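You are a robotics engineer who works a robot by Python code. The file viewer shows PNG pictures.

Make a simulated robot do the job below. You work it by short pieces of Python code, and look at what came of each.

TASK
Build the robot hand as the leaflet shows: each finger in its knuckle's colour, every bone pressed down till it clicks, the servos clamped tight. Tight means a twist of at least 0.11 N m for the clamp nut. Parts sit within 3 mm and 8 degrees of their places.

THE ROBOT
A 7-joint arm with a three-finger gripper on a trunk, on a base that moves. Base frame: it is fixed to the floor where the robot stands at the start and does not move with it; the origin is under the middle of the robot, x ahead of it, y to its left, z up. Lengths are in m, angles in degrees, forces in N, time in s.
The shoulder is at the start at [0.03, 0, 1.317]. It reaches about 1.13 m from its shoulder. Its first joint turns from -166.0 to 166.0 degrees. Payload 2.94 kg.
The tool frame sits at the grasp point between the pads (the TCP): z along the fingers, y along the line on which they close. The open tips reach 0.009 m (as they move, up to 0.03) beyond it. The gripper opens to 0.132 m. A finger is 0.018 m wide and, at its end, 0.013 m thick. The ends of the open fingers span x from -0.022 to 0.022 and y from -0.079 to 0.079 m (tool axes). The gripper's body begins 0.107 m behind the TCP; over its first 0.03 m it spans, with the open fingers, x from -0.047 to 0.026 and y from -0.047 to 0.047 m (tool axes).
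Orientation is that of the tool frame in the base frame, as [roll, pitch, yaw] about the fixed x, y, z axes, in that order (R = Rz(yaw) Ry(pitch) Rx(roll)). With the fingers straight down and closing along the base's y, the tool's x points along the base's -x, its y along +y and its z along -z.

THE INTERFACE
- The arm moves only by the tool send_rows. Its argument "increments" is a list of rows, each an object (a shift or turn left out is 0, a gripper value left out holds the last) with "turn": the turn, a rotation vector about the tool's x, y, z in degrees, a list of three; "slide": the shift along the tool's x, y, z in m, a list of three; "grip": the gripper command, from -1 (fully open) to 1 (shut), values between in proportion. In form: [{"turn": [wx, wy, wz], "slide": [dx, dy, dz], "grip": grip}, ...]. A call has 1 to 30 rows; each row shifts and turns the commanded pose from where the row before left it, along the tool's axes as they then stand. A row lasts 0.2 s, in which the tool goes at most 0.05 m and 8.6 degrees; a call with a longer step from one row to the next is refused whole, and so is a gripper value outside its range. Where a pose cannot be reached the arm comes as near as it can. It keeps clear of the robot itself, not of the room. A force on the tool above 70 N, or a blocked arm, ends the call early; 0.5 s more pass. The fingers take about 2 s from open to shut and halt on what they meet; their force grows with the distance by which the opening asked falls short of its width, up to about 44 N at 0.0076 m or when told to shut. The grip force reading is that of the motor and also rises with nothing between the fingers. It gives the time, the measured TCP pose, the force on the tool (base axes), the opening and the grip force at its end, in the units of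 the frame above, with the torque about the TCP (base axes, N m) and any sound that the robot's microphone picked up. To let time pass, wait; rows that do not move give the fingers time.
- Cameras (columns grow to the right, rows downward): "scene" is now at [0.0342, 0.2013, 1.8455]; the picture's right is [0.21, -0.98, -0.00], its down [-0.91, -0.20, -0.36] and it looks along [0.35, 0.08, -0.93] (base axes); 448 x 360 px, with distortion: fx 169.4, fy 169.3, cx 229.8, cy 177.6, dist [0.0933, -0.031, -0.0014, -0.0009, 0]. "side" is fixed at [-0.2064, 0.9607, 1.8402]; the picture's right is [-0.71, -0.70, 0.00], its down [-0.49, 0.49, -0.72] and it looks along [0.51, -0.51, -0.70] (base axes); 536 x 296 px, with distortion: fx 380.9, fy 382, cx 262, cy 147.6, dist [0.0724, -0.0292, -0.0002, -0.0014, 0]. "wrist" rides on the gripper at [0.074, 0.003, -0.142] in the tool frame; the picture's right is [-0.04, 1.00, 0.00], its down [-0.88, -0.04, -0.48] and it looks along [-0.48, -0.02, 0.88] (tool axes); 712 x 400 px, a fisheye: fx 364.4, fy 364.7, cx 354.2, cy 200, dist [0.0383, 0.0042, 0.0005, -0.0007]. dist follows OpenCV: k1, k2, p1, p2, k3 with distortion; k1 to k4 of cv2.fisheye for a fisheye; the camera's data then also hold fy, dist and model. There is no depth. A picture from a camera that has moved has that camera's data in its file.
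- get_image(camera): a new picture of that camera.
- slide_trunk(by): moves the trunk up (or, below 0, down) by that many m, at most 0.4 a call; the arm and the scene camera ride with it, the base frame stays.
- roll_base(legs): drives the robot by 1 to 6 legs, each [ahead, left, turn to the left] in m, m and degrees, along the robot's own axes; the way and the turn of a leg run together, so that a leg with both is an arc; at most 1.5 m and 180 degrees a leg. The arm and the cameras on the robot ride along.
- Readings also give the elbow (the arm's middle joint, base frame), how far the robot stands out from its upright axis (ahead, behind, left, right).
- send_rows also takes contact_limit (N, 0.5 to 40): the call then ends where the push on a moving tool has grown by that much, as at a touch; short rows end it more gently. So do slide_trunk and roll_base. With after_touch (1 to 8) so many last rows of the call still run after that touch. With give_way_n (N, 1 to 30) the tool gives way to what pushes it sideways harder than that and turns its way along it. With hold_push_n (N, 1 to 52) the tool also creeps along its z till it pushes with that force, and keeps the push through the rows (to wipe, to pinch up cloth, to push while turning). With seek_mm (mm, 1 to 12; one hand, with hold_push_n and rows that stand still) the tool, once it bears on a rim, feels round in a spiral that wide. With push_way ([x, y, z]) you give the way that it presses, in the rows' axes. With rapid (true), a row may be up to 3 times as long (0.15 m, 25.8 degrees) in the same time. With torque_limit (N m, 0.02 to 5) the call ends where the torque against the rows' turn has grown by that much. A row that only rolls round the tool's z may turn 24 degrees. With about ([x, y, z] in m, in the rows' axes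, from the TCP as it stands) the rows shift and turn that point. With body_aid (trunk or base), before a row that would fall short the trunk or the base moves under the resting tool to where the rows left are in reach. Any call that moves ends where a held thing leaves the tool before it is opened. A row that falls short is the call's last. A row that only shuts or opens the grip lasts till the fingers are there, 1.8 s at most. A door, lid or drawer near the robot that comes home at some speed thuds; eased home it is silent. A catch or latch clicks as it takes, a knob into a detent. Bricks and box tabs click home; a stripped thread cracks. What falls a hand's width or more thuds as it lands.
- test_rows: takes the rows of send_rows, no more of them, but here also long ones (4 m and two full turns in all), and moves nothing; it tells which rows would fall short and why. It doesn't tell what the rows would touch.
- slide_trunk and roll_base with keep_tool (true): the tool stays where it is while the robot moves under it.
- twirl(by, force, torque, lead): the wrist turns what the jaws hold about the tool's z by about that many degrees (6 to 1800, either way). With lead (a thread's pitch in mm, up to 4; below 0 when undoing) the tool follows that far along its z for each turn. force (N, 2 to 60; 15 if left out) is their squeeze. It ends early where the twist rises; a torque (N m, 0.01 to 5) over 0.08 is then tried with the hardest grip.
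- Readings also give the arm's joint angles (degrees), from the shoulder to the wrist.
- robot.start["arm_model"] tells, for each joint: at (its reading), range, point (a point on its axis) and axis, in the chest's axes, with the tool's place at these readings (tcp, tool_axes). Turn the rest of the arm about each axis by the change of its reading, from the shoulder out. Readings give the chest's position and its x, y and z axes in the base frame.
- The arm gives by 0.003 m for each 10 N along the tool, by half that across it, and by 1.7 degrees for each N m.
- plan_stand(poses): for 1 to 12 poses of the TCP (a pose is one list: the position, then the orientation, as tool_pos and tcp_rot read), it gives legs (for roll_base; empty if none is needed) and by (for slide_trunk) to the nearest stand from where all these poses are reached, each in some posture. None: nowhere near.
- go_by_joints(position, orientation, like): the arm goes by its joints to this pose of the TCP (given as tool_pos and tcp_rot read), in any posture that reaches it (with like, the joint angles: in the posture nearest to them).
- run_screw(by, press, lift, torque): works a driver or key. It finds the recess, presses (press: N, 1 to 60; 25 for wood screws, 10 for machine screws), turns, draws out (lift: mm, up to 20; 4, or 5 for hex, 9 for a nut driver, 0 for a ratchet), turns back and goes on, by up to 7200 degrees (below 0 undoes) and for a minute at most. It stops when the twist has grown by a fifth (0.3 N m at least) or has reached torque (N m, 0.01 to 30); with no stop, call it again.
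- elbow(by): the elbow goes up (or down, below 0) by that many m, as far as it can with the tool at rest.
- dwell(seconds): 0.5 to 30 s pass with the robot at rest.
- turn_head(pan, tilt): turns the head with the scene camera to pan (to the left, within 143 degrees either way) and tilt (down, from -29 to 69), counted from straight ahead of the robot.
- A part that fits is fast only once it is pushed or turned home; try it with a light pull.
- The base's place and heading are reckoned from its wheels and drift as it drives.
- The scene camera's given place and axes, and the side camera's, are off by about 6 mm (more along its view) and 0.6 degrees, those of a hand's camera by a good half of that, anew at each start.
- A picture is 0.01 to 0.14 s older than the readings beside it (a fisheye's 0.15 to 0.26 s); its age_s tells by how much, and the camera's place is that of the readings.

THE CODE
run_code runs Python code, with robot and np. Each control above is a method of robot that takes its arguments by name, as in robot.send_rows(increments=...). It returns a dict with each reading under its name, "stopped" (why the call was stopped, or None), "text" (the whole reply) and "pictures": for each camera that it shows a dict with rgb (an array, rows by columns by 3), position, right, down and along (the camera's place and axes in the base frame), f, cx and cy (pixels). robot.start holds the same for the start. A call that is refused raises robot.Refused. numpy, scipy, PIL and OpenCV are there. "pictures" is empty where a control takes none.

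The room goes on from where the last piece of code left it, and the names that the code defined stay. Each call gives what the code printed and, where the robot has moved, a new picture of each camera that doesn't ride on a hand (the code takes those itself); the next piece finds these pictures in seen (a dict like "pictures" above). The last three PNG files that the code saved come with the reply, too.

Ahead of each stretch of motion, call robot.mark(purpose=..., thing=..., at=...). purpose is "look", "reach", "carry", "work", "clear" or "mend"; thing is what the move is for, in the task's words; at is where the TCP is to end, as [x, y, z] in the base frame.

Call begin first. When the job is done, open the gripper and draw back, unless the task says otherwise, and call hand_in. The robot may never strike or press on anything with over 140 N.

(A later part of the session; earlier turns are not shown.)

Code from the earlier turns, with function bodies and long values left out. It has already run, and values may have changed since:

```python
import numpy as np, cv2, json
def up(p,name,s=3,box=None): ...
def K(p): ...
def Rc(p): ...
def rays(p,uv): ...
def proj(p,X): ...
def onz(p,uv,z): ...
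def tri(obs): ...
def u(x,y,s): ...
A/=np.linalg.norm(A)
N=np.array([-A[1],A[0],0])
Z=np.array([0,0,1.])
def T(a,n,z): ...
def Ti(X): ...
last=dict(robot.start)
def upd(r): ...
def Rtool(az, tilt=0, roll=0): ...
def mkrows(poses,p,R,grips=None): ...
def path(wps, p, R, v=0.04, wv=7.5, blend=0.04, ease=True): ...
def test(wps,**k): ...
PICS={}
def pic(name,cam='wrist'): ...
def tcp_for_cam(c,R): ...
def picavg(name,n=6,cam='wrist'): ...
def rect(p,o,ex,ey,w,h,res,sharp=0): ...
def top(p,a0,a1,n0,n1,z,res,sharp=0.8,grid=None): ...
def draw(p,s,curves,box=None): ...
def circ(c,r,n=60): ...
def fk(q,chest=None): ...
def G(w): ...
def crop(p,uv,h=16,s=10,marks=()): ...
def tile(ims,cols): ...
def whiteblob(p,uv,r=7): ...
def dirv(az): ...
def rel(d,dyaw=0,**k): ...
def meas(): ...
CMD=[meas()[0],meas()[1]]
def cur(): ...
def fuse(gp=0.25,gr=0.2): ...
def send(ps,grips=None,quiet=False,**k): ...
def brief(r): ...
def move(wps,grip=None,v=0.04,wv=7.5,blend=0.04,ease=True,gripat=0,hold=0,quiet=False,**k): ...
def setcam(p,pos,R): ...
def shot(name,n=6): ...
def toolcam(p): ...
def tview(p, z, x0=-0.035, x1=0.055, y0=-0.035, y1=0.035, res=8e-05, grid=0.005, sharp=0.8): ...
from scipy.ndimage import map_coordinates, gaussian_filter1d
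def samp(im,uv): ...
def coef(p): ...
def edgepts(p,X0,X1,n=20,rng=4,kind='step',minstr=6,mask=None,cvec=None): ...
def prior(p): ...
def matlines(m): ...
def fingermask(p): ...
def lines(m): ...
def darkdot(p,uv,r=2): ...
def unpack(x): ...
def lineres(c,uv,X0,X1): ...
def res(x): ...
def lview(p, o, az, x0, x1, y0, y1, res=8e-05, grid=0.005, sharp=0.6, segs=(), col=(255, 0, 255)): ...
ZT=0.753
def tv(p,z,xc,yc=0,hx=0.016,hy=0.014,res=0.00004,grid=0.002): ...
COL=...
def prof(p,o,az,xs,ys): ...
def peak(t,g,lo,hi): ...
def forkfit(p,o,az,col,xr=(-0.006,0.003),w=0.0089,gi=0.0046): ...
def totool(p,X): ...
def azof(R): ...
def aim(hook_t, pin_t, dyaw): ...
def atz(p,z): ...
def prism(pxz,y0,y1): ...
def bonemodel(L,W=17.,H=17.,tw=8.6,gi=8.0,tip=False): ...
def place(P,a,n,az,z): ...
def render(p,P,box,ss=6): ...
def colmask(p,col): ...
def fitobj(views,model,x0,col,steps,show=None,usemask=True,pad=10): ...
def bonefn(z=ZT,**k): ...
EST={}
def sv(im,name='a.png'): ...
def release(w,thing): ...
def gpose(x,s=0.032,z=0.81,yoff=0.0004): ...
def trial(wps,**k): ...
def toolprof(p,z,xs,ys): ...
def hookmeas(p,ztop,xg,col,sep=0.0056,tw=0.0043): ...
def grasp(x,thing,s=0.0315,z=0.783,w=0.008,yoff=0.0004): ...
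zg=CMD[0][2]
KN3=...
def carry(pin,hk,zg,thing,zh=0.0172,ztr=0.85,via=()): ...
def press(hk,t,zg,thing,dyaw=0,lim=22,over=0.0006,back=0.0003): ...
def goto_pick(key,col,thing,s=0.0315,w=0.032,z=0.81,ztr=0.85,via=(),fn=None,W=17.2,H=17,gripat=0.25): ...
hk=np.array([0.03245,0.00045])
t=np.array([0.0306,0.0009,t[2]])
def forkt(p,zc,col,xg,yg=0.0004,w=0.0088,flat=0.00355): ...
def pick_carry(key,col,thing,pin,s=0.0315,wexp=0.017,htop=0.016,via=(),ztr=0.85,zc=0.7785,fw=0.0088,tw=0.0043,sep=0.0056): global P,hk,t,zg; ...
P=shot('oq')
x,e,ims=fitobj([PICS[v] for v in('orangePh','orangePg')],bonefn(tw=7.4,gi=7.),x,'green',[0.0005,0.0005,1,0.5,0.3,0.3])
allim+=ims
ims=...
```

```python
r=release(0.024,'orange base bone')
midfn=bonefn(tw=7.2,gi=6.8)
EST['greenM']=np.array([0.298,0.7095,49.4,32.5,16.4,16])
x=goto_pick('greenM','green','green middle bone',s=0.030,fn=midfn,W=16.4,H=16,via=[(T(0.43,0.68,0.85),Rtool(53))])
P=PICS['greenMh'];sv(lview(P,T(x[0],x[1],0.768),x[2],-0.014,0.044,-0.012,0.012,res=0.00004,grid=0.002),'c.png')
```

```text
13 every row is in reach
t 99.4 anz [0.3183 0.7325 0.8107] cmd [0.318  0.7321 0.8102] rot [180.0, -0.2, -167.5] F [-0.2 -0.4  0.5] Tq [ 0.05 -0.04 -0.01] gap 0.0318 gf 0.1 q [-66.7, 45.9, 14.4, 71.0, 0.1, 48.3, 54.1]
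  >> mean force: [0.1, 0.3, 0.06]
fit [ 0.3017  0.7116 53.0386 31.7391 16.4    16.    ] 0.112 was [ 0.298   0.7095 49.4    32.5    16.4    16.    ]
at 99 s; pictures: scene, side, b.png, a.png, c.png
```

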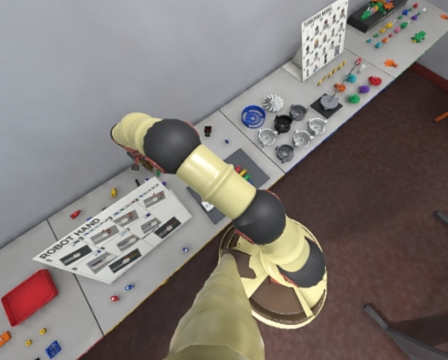

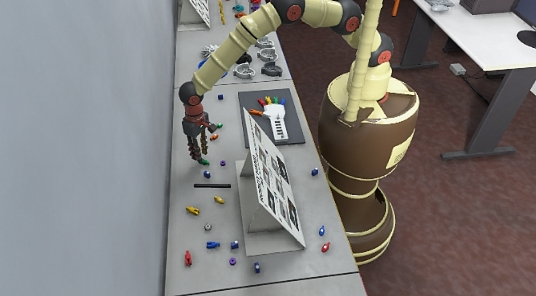

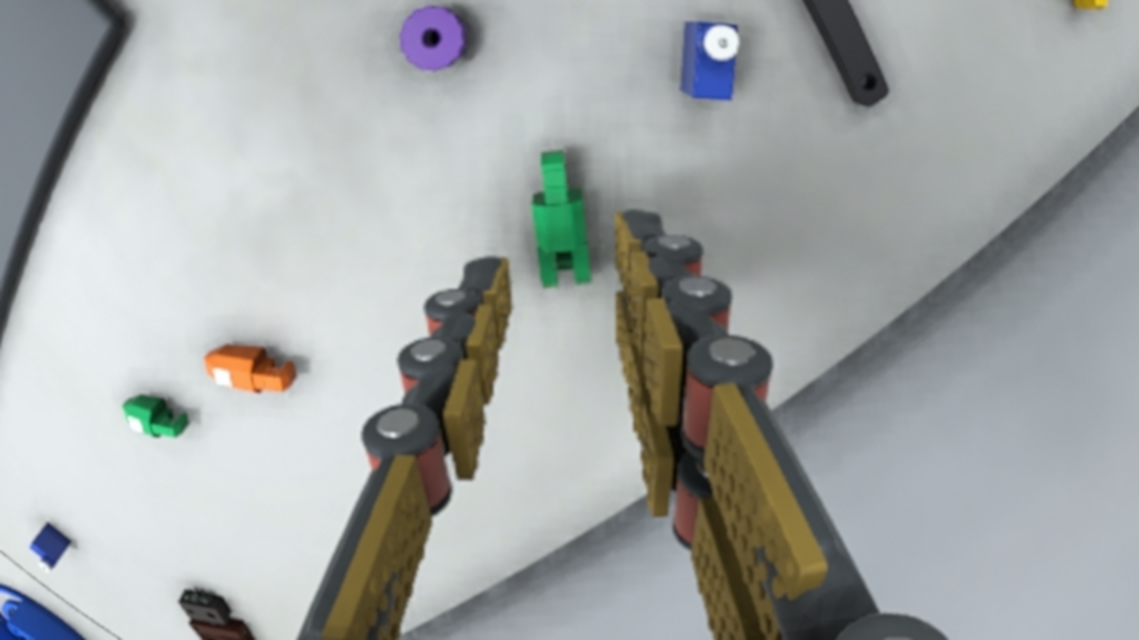

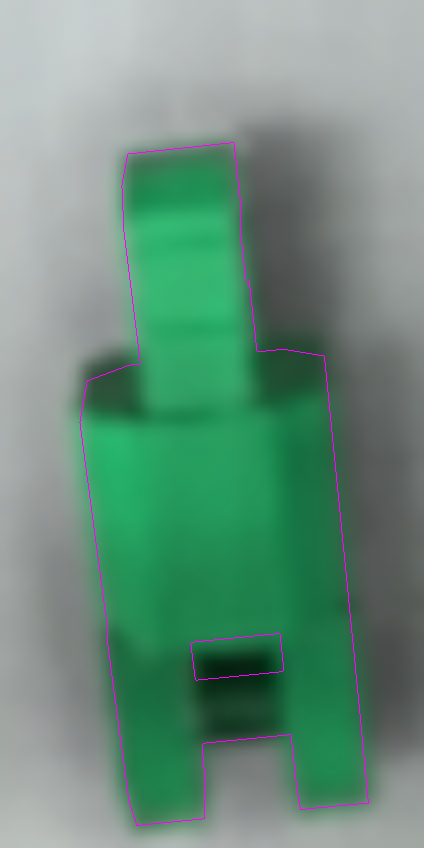

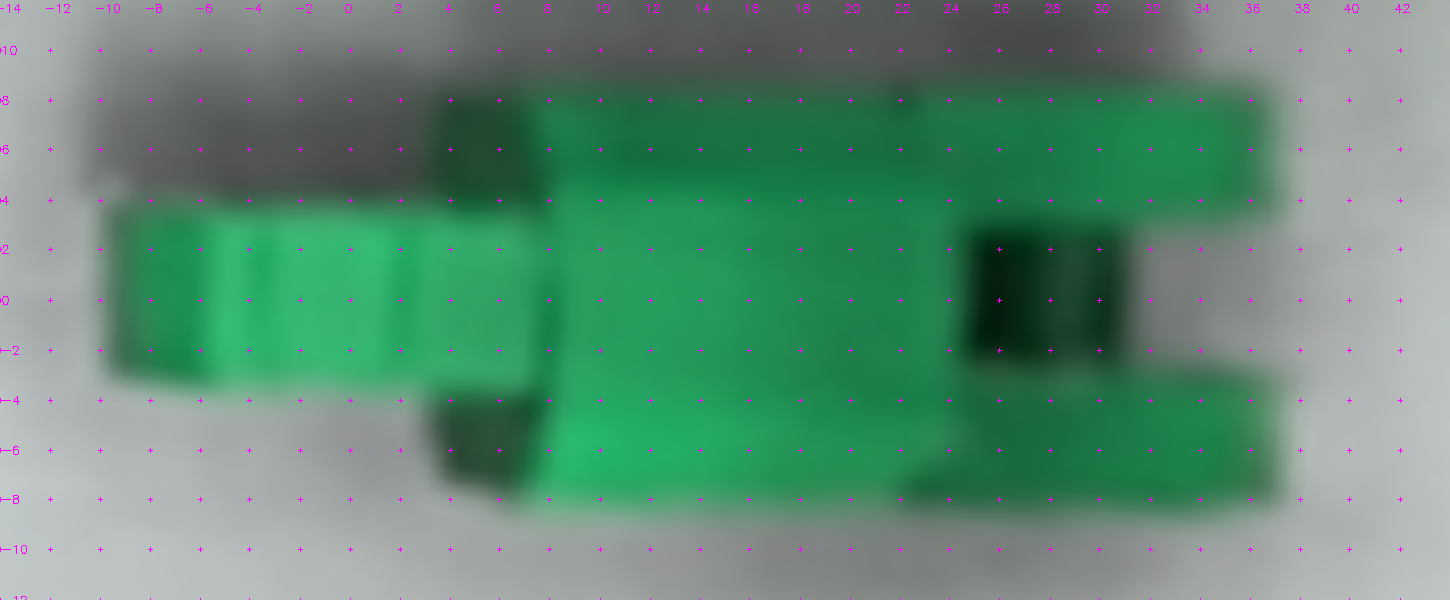

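```python
LP={'blue':38,'green':44,'yellow':48,'red':43,'orange':43.5}
ims=[]
for v in('yellowPk','redPk','orangePk'):
    for k in('blue','green','yellow','red'):
        a,n,z_=KN3[k];o=T(a,n,0.7785)+dirv(z_)*LP[k]*1e-3
        if (v=='yellowPk' and k in('yellow','red')) or (v=='redPk' and k=='red'): ims.append(np.zeros((10,10,3),np.uint8));continue
        e,an,en=forkfit(PICS[v],o,z_,k,w=0.0086,gi=0.004);print(v,k,e.round(2),'c',e.mean().round(2),an.round(1),en.round(2))
        ims.append(lview(PICS[v],o,z_,-0.016,0.014,-0.013,0.013,res=0.00007,grid=0.002))
sv(tile(ims,4))
```

```text
yellowPk blue [-9.61 -4.57  2.9   8.25] c -0.76 [-0.6 -2.6  1.8  0.4] [7.69 7.88]
yellowPk green [-9.32 -4.39  3.11  8.34] c -0.57 [-0.4  1.   4.9 -1.5] [9.05 3.95]
redPk blue [-9.38 -4.26  3.23  8.56] c -0.46 [-1.3  0.9  2.2 -0.3] [7.66 7.72]
redPk green [-8.98 -3.92  3.49  8.91] c -0.12 [-2.1  1.9  3.1  1.4] [8.9 8.9]
redPk yellow [-9.24 -4.26  4.61  8.89] c -0.0 [-0.9 -1.5  4.  -1.2] [8.23 9.25]
orangePk blue [-10.1   -5.33   2.54   7.52] c -1.34 [-0.   0.4 -7.8  0.2] [6.15 6.2 ]
orangePk green [-9.71 -4.74  2.88  8.12] c -0.86 [-0.6  2.4  3.6  0.4] [7.18 7.26]
orangePk yellow [-9.73 -4.36  2.97  8.3 ] c -0.7 [-0.8  3.4  2.5 -0.4] [6.28 6.64]
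orangePk red [-8.89 -3.76  3.73  8.95] c 0.01 [-1.  -0.1  7.5 -0.5] [7.89 8.04]
at 99 s; pictures: a.png
```

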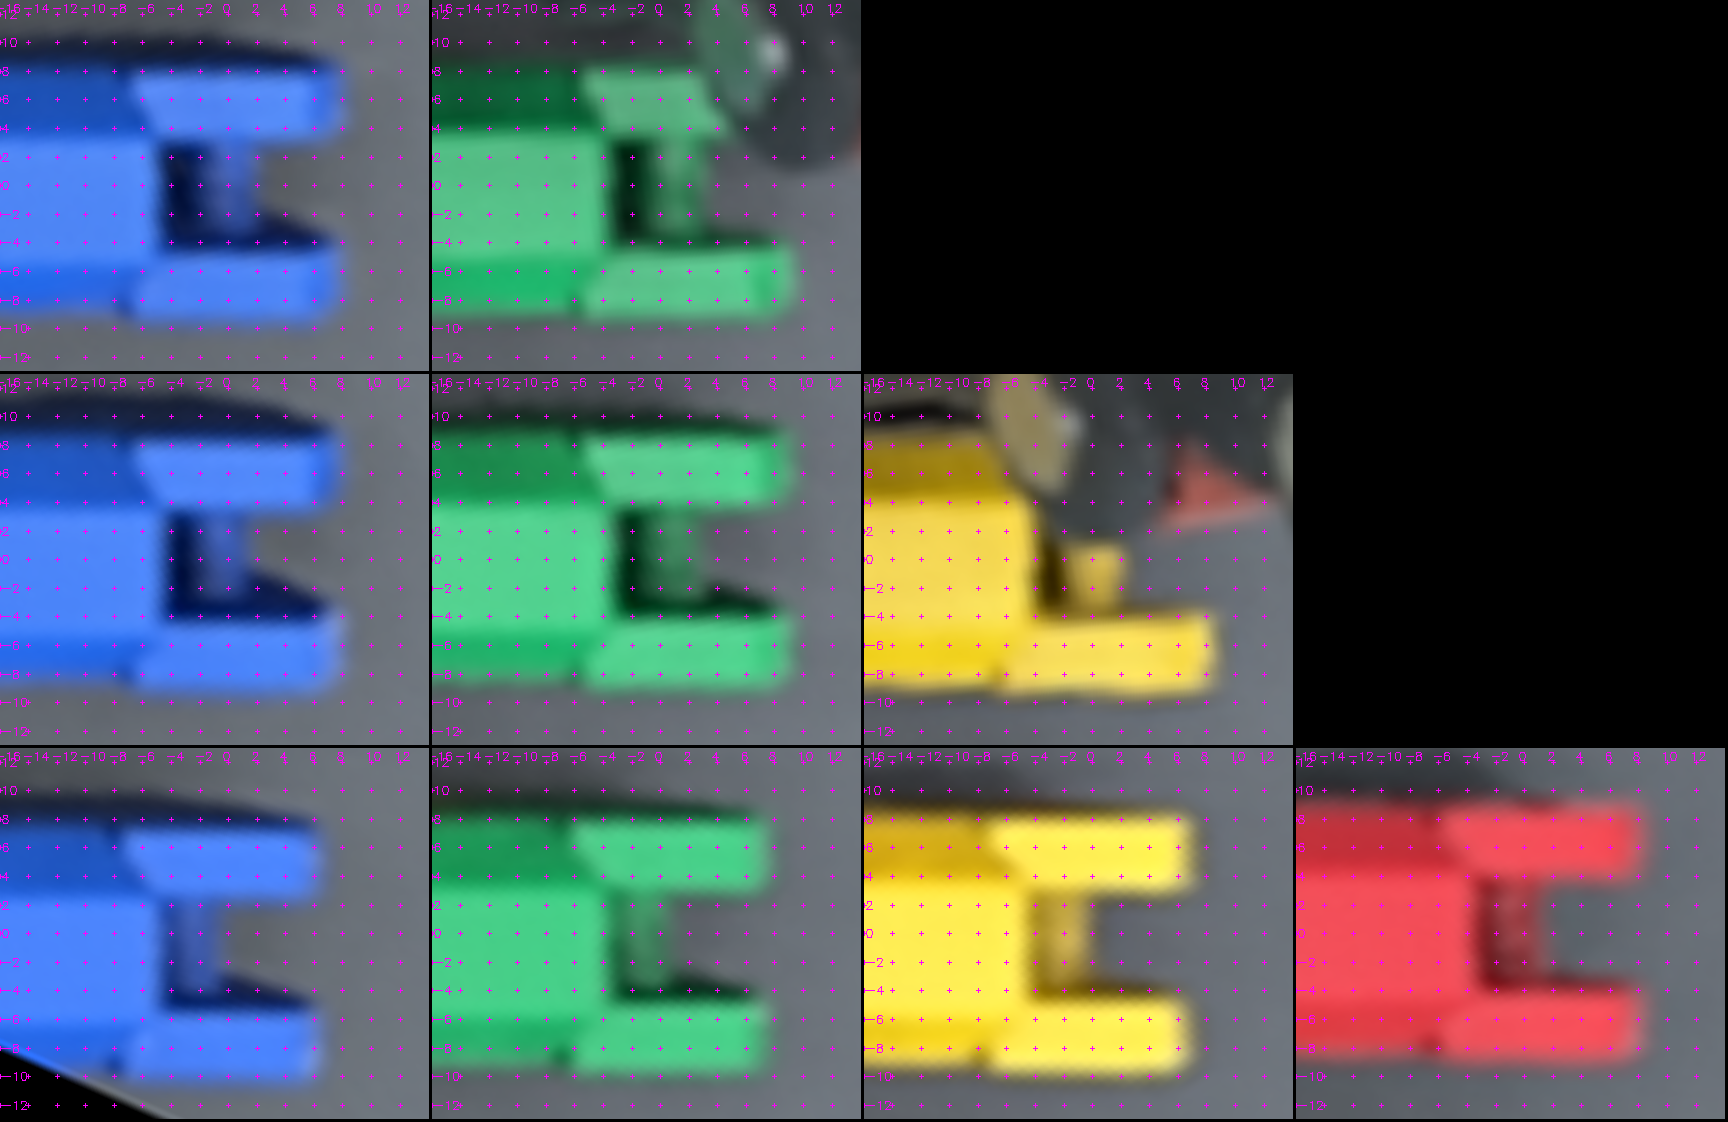

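```python
LP={'blue':40,'green':46.7,'yellow':50,'red':45.5,'orange':45}
def pinof(k,L,lat=0.):
    a,n,z_=KN3[k];q=Ti(T(a,n,0)+dirv(z_)*L*1e-3+dirv(z_+90)*lat*1e-3);return (q[0],q[1],z_)
def shiftest(key,ds,dl=0):
    x=EST[key];d=Ti(dirv(x[2])*ds+dirv(x[2]+90)*dl);x[0]+=d[0];x[1]+=d[1]
shiftest('greenM',-0.0006)
pick_carry('greenM','green','green middle bone',pinof('green',LP['green'],-0.3),s=0.0305,tw=0.0036,fw=0.0086,zc=0.779,via=[(T(0.45,0.68,0.85),Rtool(35))])
```

```text
t 101.9 anz [0.3212 0.7335 0.7828] cmd [0.3203 0.7348 0.783 ] rot [-179.9, 0.2, -164.1] F [0.2 1.1 0.6] Tq [-0.01  0.01  0.  ] gap 0.0172 gf 35.1 q [-66.6, 48.2, 15.0, 69.7, -0.3, 46.6, 50.8]
  >> mean force: [0.02, -0.05, 0.04]
hook x 31.02 (lines 28.20 33.83) y 0.25 (w 7.19)
17 every row is in reach
t 106.0 anz [0.7023 0.3778 0.812 ] cmd [0.7021 0.3783 0.812 ] rot [179.8, -0.2, 135.8] F [ 0.1 -0.   0.3] Tq [ 0.02  0.04 -0.01] gap 0.0172 gf 34.6 q [-21.2, 9.0, 33.2, 116.8, 0.7, 20.7, 64.7]
  >> mean force: [0.59, 0.02, -0.11]
hook x 30.94 (lines 28.09 33.78) y 0.24 (w 7.53)
fork y 1.52 (w 17.43) flats 27.87 27.94 both 27.89
hook [0.0309 0.0002] pin [0.0314 0.0015 0.033 ]
at 106 s; pictures: scene, side, a.png, b.png
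```

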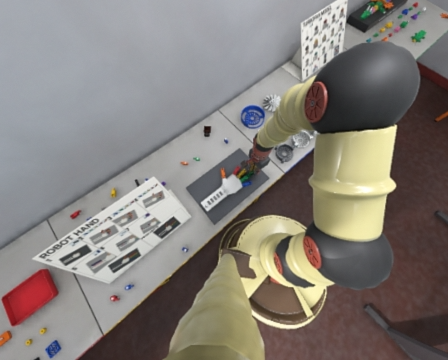

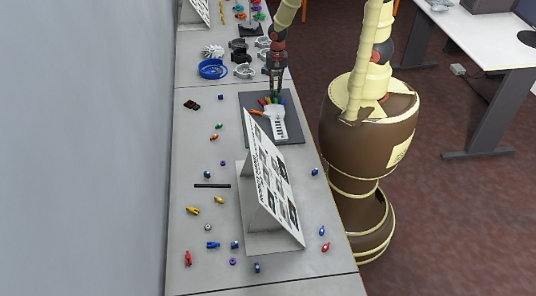

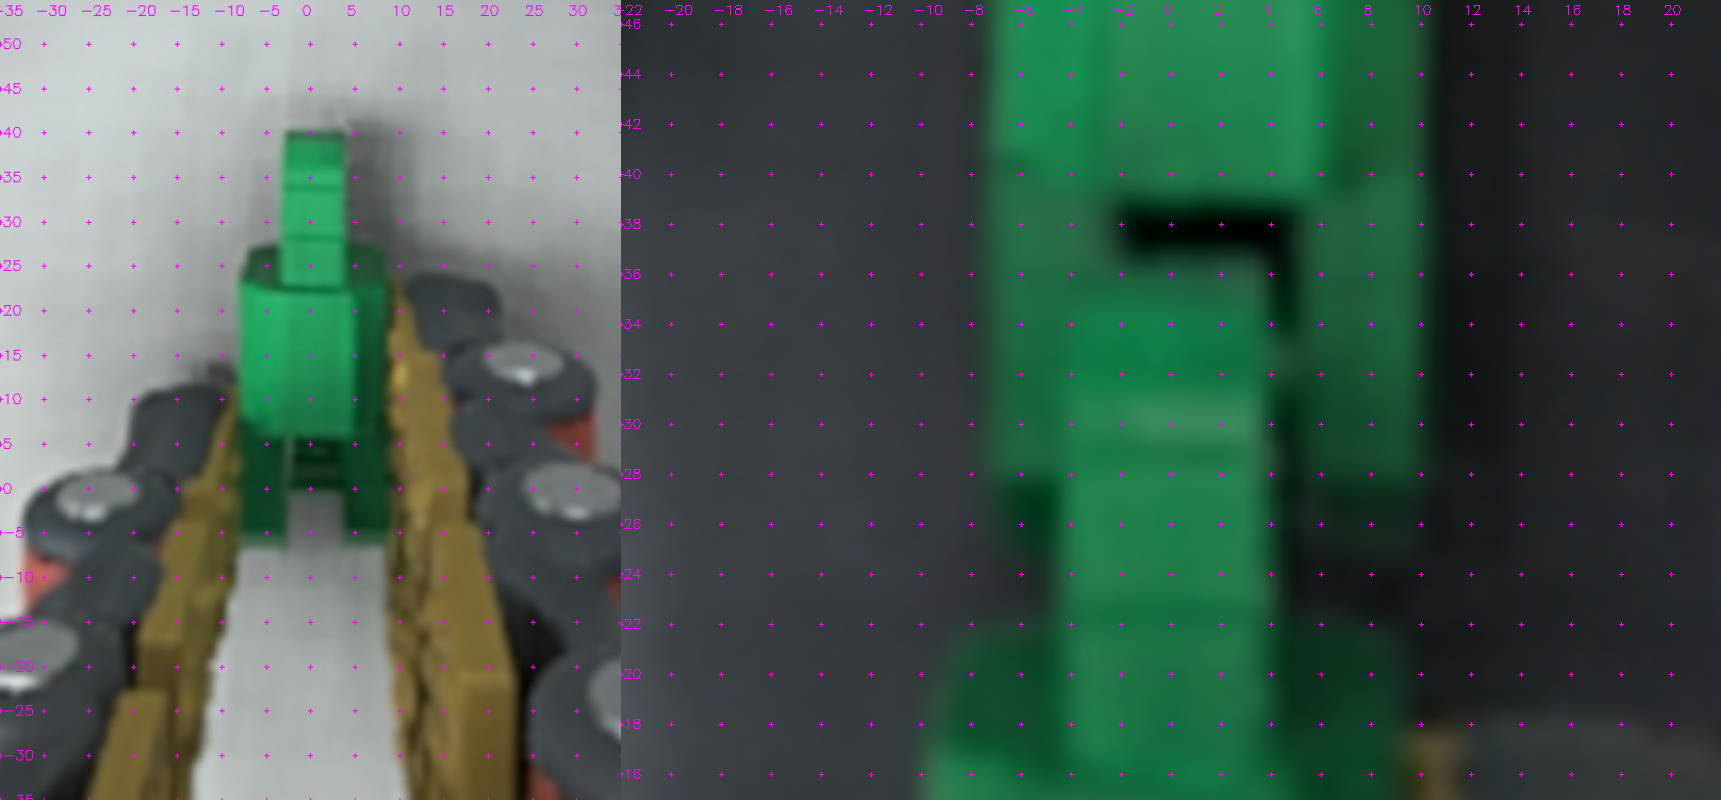

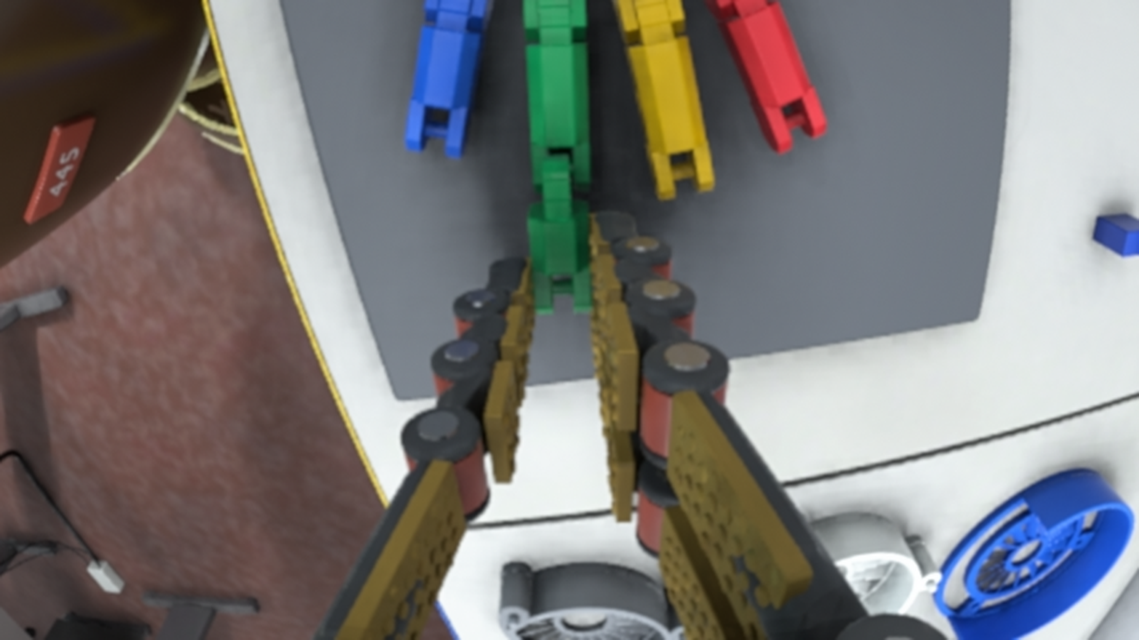

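```python
def soft(hk,t,g=0.75): return np.array([hk[0]+g*(t[0]-hk[0]),hk[1]+g*(t[1]-hk[1]),t[2]])
r=press(hk,soft(hk,t),zg,'green middle bone',back=0)
P=shot('gmq');sv(tile([tview(P,zg-ZT-0.016),tv(P,zg-ZT-0.016,0.028)],2))
```

```text
t 108.2 anz [0.7021 0.3794 0.795 ] cmd [0.7019 0.3793 0.7942] rot [-179.9, 0.1, 136.0] F [-0.5 -4.6  3.3] Tq [-0.15 -0.08  0.11] gap 0.0172 gf 34.7 q [-21.6, 11.0, 34.3, 115.8, -0.1, 18.9, 65.5]
  >> mean force: [-2.12, -3.39, 3.92]
  >> heard: snap
at 108 s; pictures: scene, side, a.png
```

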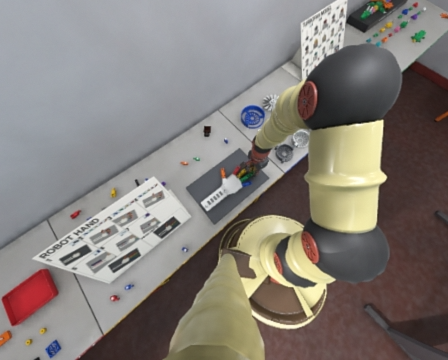

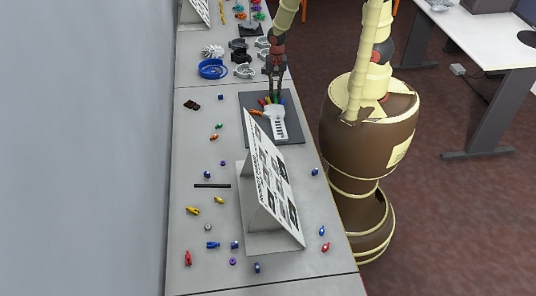

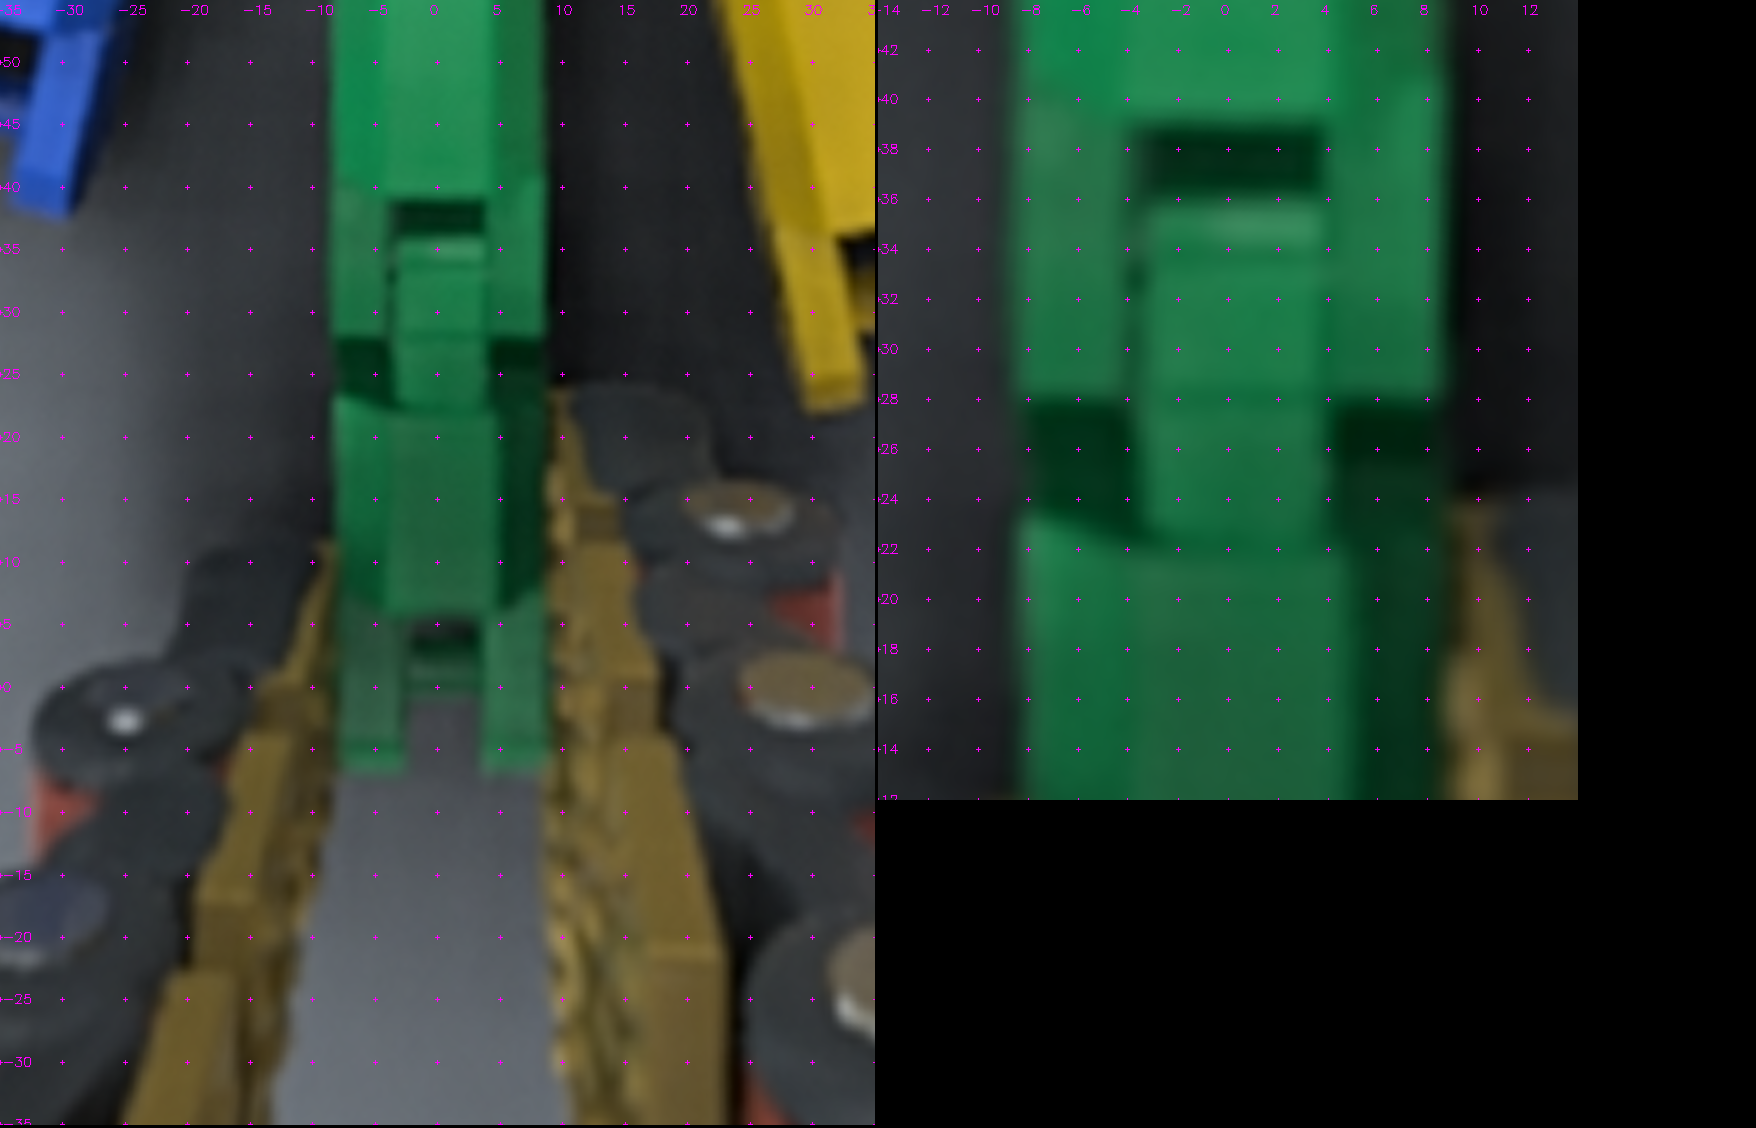

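```python
r=release(0.024,'green middle bone')
p,R=cur();r=move([(atz(p,0.845),R)],grip=G(0.032),gripat=0.6,v=0.03,hold=2)
Pa=shot('st1')
d=T(-0.275,0.0,0);h=np.radians(last['robot x, y, heading'][2]);leg=[float(d[0]*np.cos(h)+d[1]*np.sin(h)),float(-d[0]*np.sin(h)+d[1]*np.cos(h)),0.]
robot.mark(purpose='reach',thing='blue middle bone (stand nearer to the other parts)',at=cur()[0].tolist())
r=upd(robot.roll_base(legs=[leg,[0,0,58]],keep_tool=True));CMD[0],CMD[1]=meas();brief(r);print(r['robot x, y, heading'],Ti(np.r_[r['robot x, y, heading'][:2],0]),r['stands out'])
Pb=shot('st2');up(Pa,'a.png',1.6);up(Pb,'b.png',1.6)
```

```text
t 111.1 anz [0.7019 0.3795 0.842 ] cmd [0.7019 0.3792 0.8442] rot [-180.0, 0.2, 136.0] F [ 0.2 -0.8  0.5] Tq [ 0.05  0.   -0.01] gap 0.0319 gf 0.1 q [-21.6, 5.9, 31.3, 117.9, -0.3, 24.7, 65.7]
  >> mean force: [-0.06, 0.42, 0.16]
t 125.4 anz [0.7047 0.3787 0.8427] cmd [0.7047 0.3787 0.8427] rot [180.0, 0.1, 136.2] F [-0.2 -0.3  0.5] Tq [0.01 0.01 0.  ] gap 0.0323 gf 0.0 q [61.9, 27.7, 24.4, 86.8, 0.0, 40.8, 39.8]
[0.1655, -0.1072, 57.9] [0.1967 0.0142 0.    ] [0.382, 0.299, 0.281, 0.606]
at 125 s; pictures: scene, side, a.png, b.png
```

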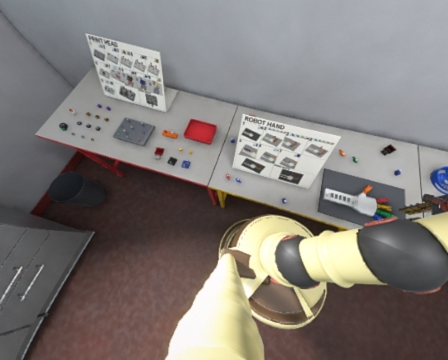

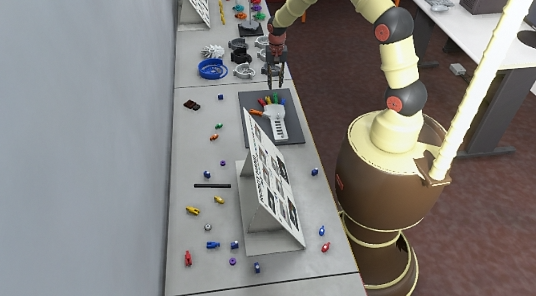

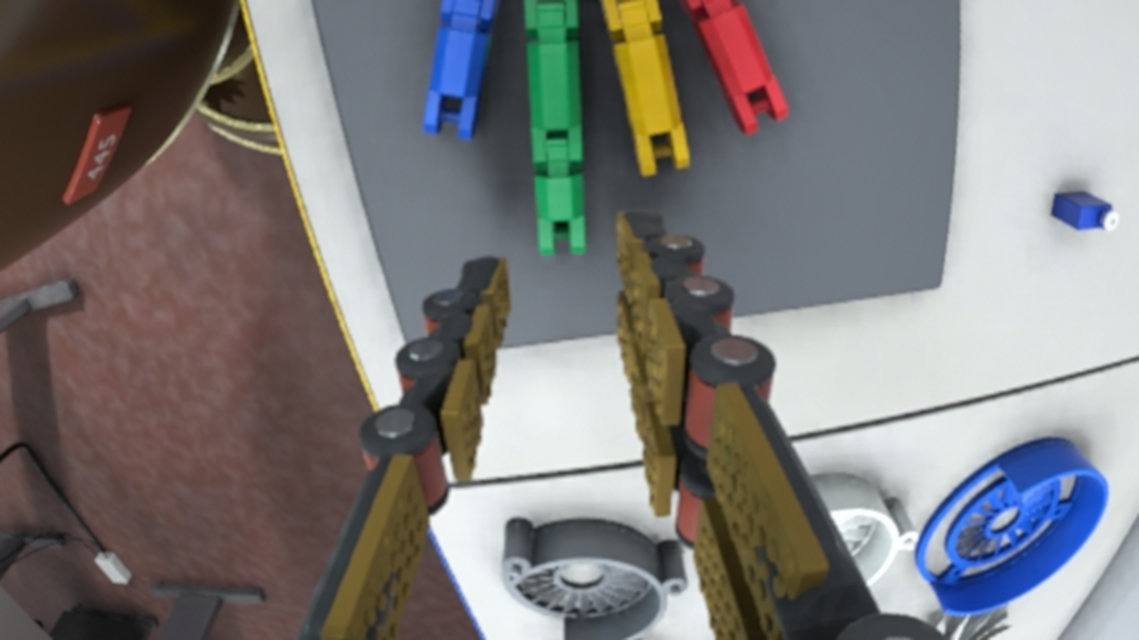

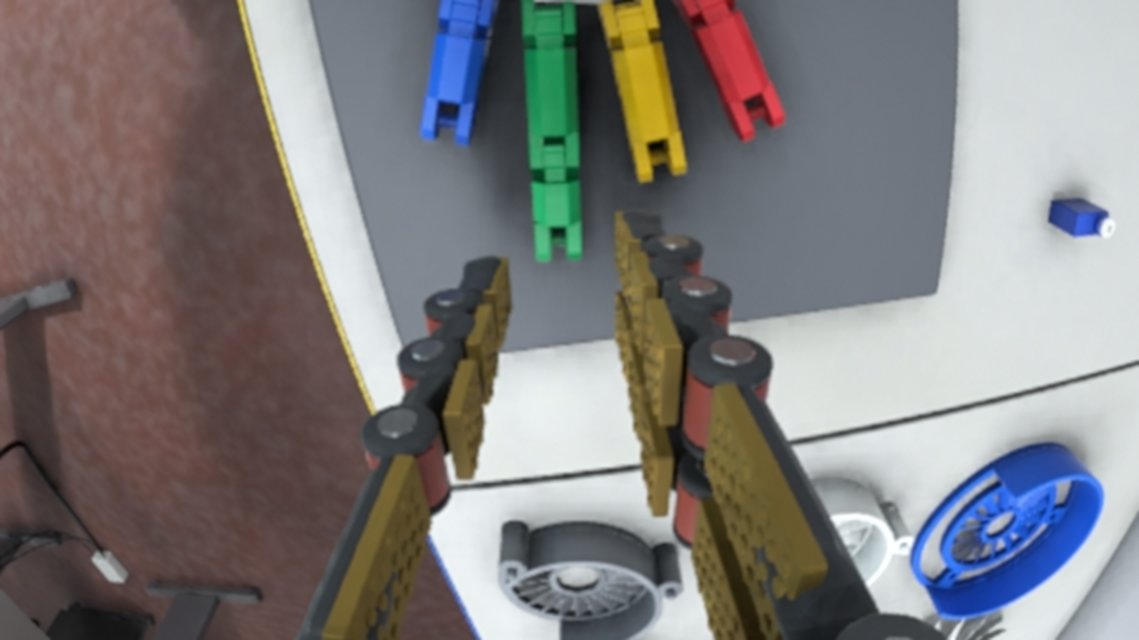

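```python
def reg2d(Pa,Pb,c,hw=0.05,z=0.778):
    res=0.0002;o=T(c[0]-hw,c[1]+hw,z)
    ia,ib=[cv2.cvtColor(rect(p,o,A,-N,2*hw,2*hw,res),cv2.COLOR_RGB2GRAY).astype(np.float32) for p in(Pa,Pb)]
    mk=((ia>3)&(ib>3)).astype(np.uint8);mk=cv2.erode(mk,np.ones((41,41),np.uint8))
    W=np.eye(2,3,dtype=np.float32)
    for g in(31,9): cc,W=cv2.findTransformECC(ia,ib,W,cv2.MOTION_EUCLIDEAN,(3,200,1e-7),mk,g)
    n=ia.shape[0];q=W@[n/2,n/2,1]-n/2
    return np.array([q[0]*res,-q[1]*res]),-np.degrees(np.arctan2(W[1,0],W[0,0])),cc
dd,dth,cc=reg2d(Pa,Pb,(0.675,0.405),0.04);print(dd,dth,cc)
ims=[]
for v in('greenMk','st1','st2'):
    for k in('blue','green','yellow','red'):
        a,n,z_=KN3[k];o=T(a,n,0.779)+dirv(z_)*LP[k]*1e-3
        e,an,en=forkfit(PICS[v],o,z_,k,w=0.0086,gi=0.004);print(v,k,'c',e.mean().round(2),en.round(2))
        ims.append(lview(PICS[v],o,z_,-0.016,0.014,-0.013,0.013,res=0.00007,grid=0.002))
sv(tile(ims,4))
D=picavg('side3',8,'side');allim=[]
midfn=bonefn(tw=7.2,gi=6.3)
for nm,col,x0 in(('blueM','blue',[-0.061,0.688,86,28]),('yellowM','yellow',[0.097,0.78,236,34]),('redM','red',[-0.078,0.785,186,31]),('greenM0','green',[0.303,0.708,53,32])):
    x,e,ims=fitobj([PICS['side1']],midfn,x0+[17,17],col,[0.001,0.001,2,1,0,0],pad=5);print(nm,x,round(e,3));EST[nm]=x;allim+=ims
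sv(tile(allim,4),'b.png')
```

```text
[ 0.0045 -0.0022] 0.0802319 0.9853384030679186
greenMk blue c 0.44 [5.41 5.51]
greenMk green c 0.99 [6.2  3.95]
greenMk yellow c 0.47 [6.18 6.25]
greenMk red c 0.89 [7.37 7.46]
st1 blue c -0.39 [5.86 5.94]
st1 green c -0.03 [6.02 3.95]
st1 yellow c -0.1 [6.28 6.21]
st1 red c 0.7 [7.22 7.18]
st2 blue c -0.41 [10. 10.]
st2 green c -0.95 [8.67 8.49]
st2 yellow c -1.44 [ 5.08 10.  ]
st2 red c -1.39 [5.09 8.66]
blueM [-0.0602  0.6906 84.83   24.9344 17.     17.    ] 0.066
yellowM [  0.0971   0.7817 235.9596  34.3345  17.      17.    ] 0.063
redM [ -0.0768   0.7839 185.23    33.4903  17.      17.    ] 0.083
greenM0 [ 0.3076  0.7095 54.3625 27.6551 17.     17.    ] 0.052
at 125 s; pictures: a.png, b.png
```

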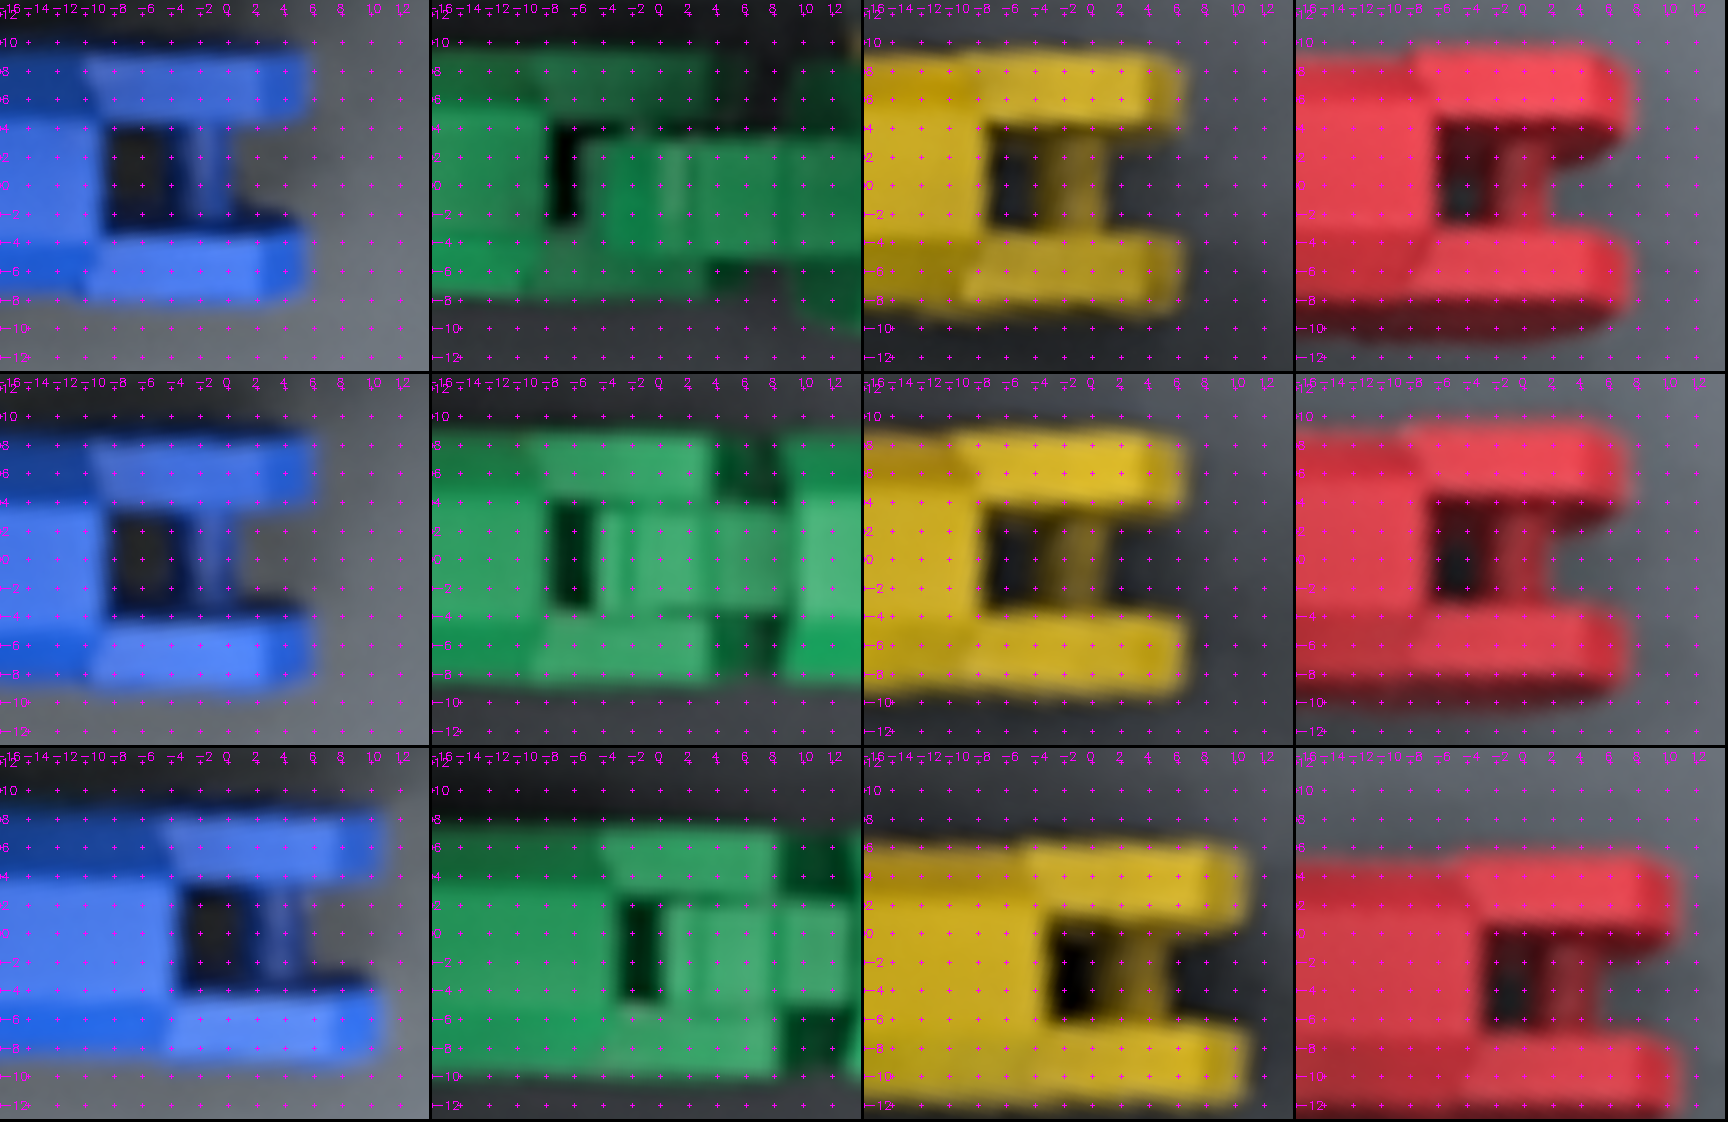

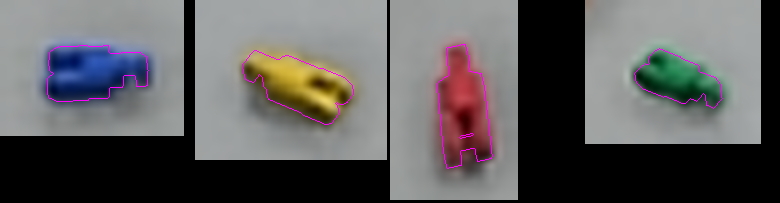

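```python
OFF=dd.copy()
KN3={k:(a+dd[0],n+dd[1],z_+0.1) for k,(a,n,z_) in KN3.items()}
LP={'blue':39.0,'green':46.7,'yellow':49.9,'red':46.3,'orange':45.5};LAT={'blue':-0.2,'green':0.1,'yellow':0.1,'red':0.7,'orange':0}
obs=[T(a,0.417+0.14*s,0.757+0.267*s) for a in np.linspace(-0.118,0.312,44) for s in np.linspace(0,1,31)]
obs+=[T(a,0.43+(0.595-0.43)*u_*(1-s)+0.105*s,0.757+0.21*s) for a in(-0.035,0.22) for s in np.linspace(0,1,22) for u_ in np.linspace(0,1,12)]
OBSP=np.array(obs);WALL=0.868
def clearance(ps,gap=0.032):
    sh=np.array(last['chest position'])+np.array(last['chest axes']).T@np.array([0.0247,0,0]);worst={}
    for p,R in ps:
        S_=[]
        for z in np.linspace(0.02,-0.1,7): S_+=[('finger',p+R.apply([0,sg*(gap/2+0.012),z]),0.024) for sg in(-1,1)]
        S_+=[('hand',p+R.apply([-0.005,0,z]),0.05) for z in np.linspace(-0.11,-0.27,7)]
        S_+=[('cam',p+R.apply([0.08,0,-0.152]),0.028),('cam',p+R.apply([0.05,0,-0.165]),0.02)]
        W=p+R.apply([0,0,-0.268]);d=sh-W;D_=np.linalg.norm(d);h=d*[1,1,0]/np.linalg.norm(d[:2])
        el=np.arcsin(d[2]/D_)+np.arccos(np.clip((D_**2+0.415**2-0.43**2)/(2*D_*0.415),-1,1))
        f=np.cos(el)*h+np.sin(el)*Z
        S_+=[('arm',W+f*s,0.045+0.04*s) for s in np.linspace(0,0.415,12)]
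        for nm,c,r_ in S_:
            for what,dist in(('leaflet',np.linalg.norm(OBSP-c,axis=1).min()-r_),('wall',WALL-c@N-r_)):
                if dist<worst.get(what,(9,))[0]: worst[what]=(round(float(dist),3),nm,Ti(p).round(2).tolist())
        worst['reach']=max(worst.get('reach',0),round(float(D_),3))
    return worst
def trial(wps,minc=0.015,**k):
    p,R=cur();ps=path(wps,p,R,**k);c=clearance(ps)
    rows=mkrows(ps,p,R)
    if len(rows)>30: rows=mkrows(ps[1::2]+([ps[-1]] if len(ps)%2 else []),p,R)
    t=robot.test_rows(increments=rows)['text'];print(len(ps),t,c);return t.startswith('every row') and c['leaflet'][0]>minc and c['wall'][0]>0.008
EST['blueM']=np.array([-0.0605,0.688,84.8,27,17,17])
x=goto_pick('blueM','blue','blue middle bone',s=0.030,fn=midfn,W=17,H=17,via=[(T(0.43,0.70,0.86),Rtool(35)),(T(0.15,0.725,0.86),Rtool(65))])
P=PICS['blueMh'];sv(lview(P,T(x[0],x[1],0.769),x[2],-0.014,0.044,-0.012,0.012,res=0.00005,grid=0.002),'c.png')
```

```text
26 every row is in reach {'leaflet': (0.058, 'cam', [-0.02, 0.72, 0.85]), 'wall': (0.089, 'hand', [0.14, 0.72, 0.86]), 'reach': 0.723}
t 131.0 anz [-0.0591  0.7178  0.8071] cmd [-0.0578  0.7178  0.8093] rot [-179.9, 0.1, -132.2] F [0.2 0.  0.3] Tq [-0.03  0.02  0.01] gap 0.0323 gf 0.1 q [-15.3, 43.5, 20.1, 67.2, -0.1, 48.8, 25.5]
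  >> mean force: [0.13, -0.14, 0.26]
fit [-0.0575  0.6932 83.5876 26.9606 17.     17.    ] 0.105 was [-0.0605  0.688  84.8    27.     17.     17.    ]
at 131 s; pictures: scene, side, b.png, a.png, c.png
```

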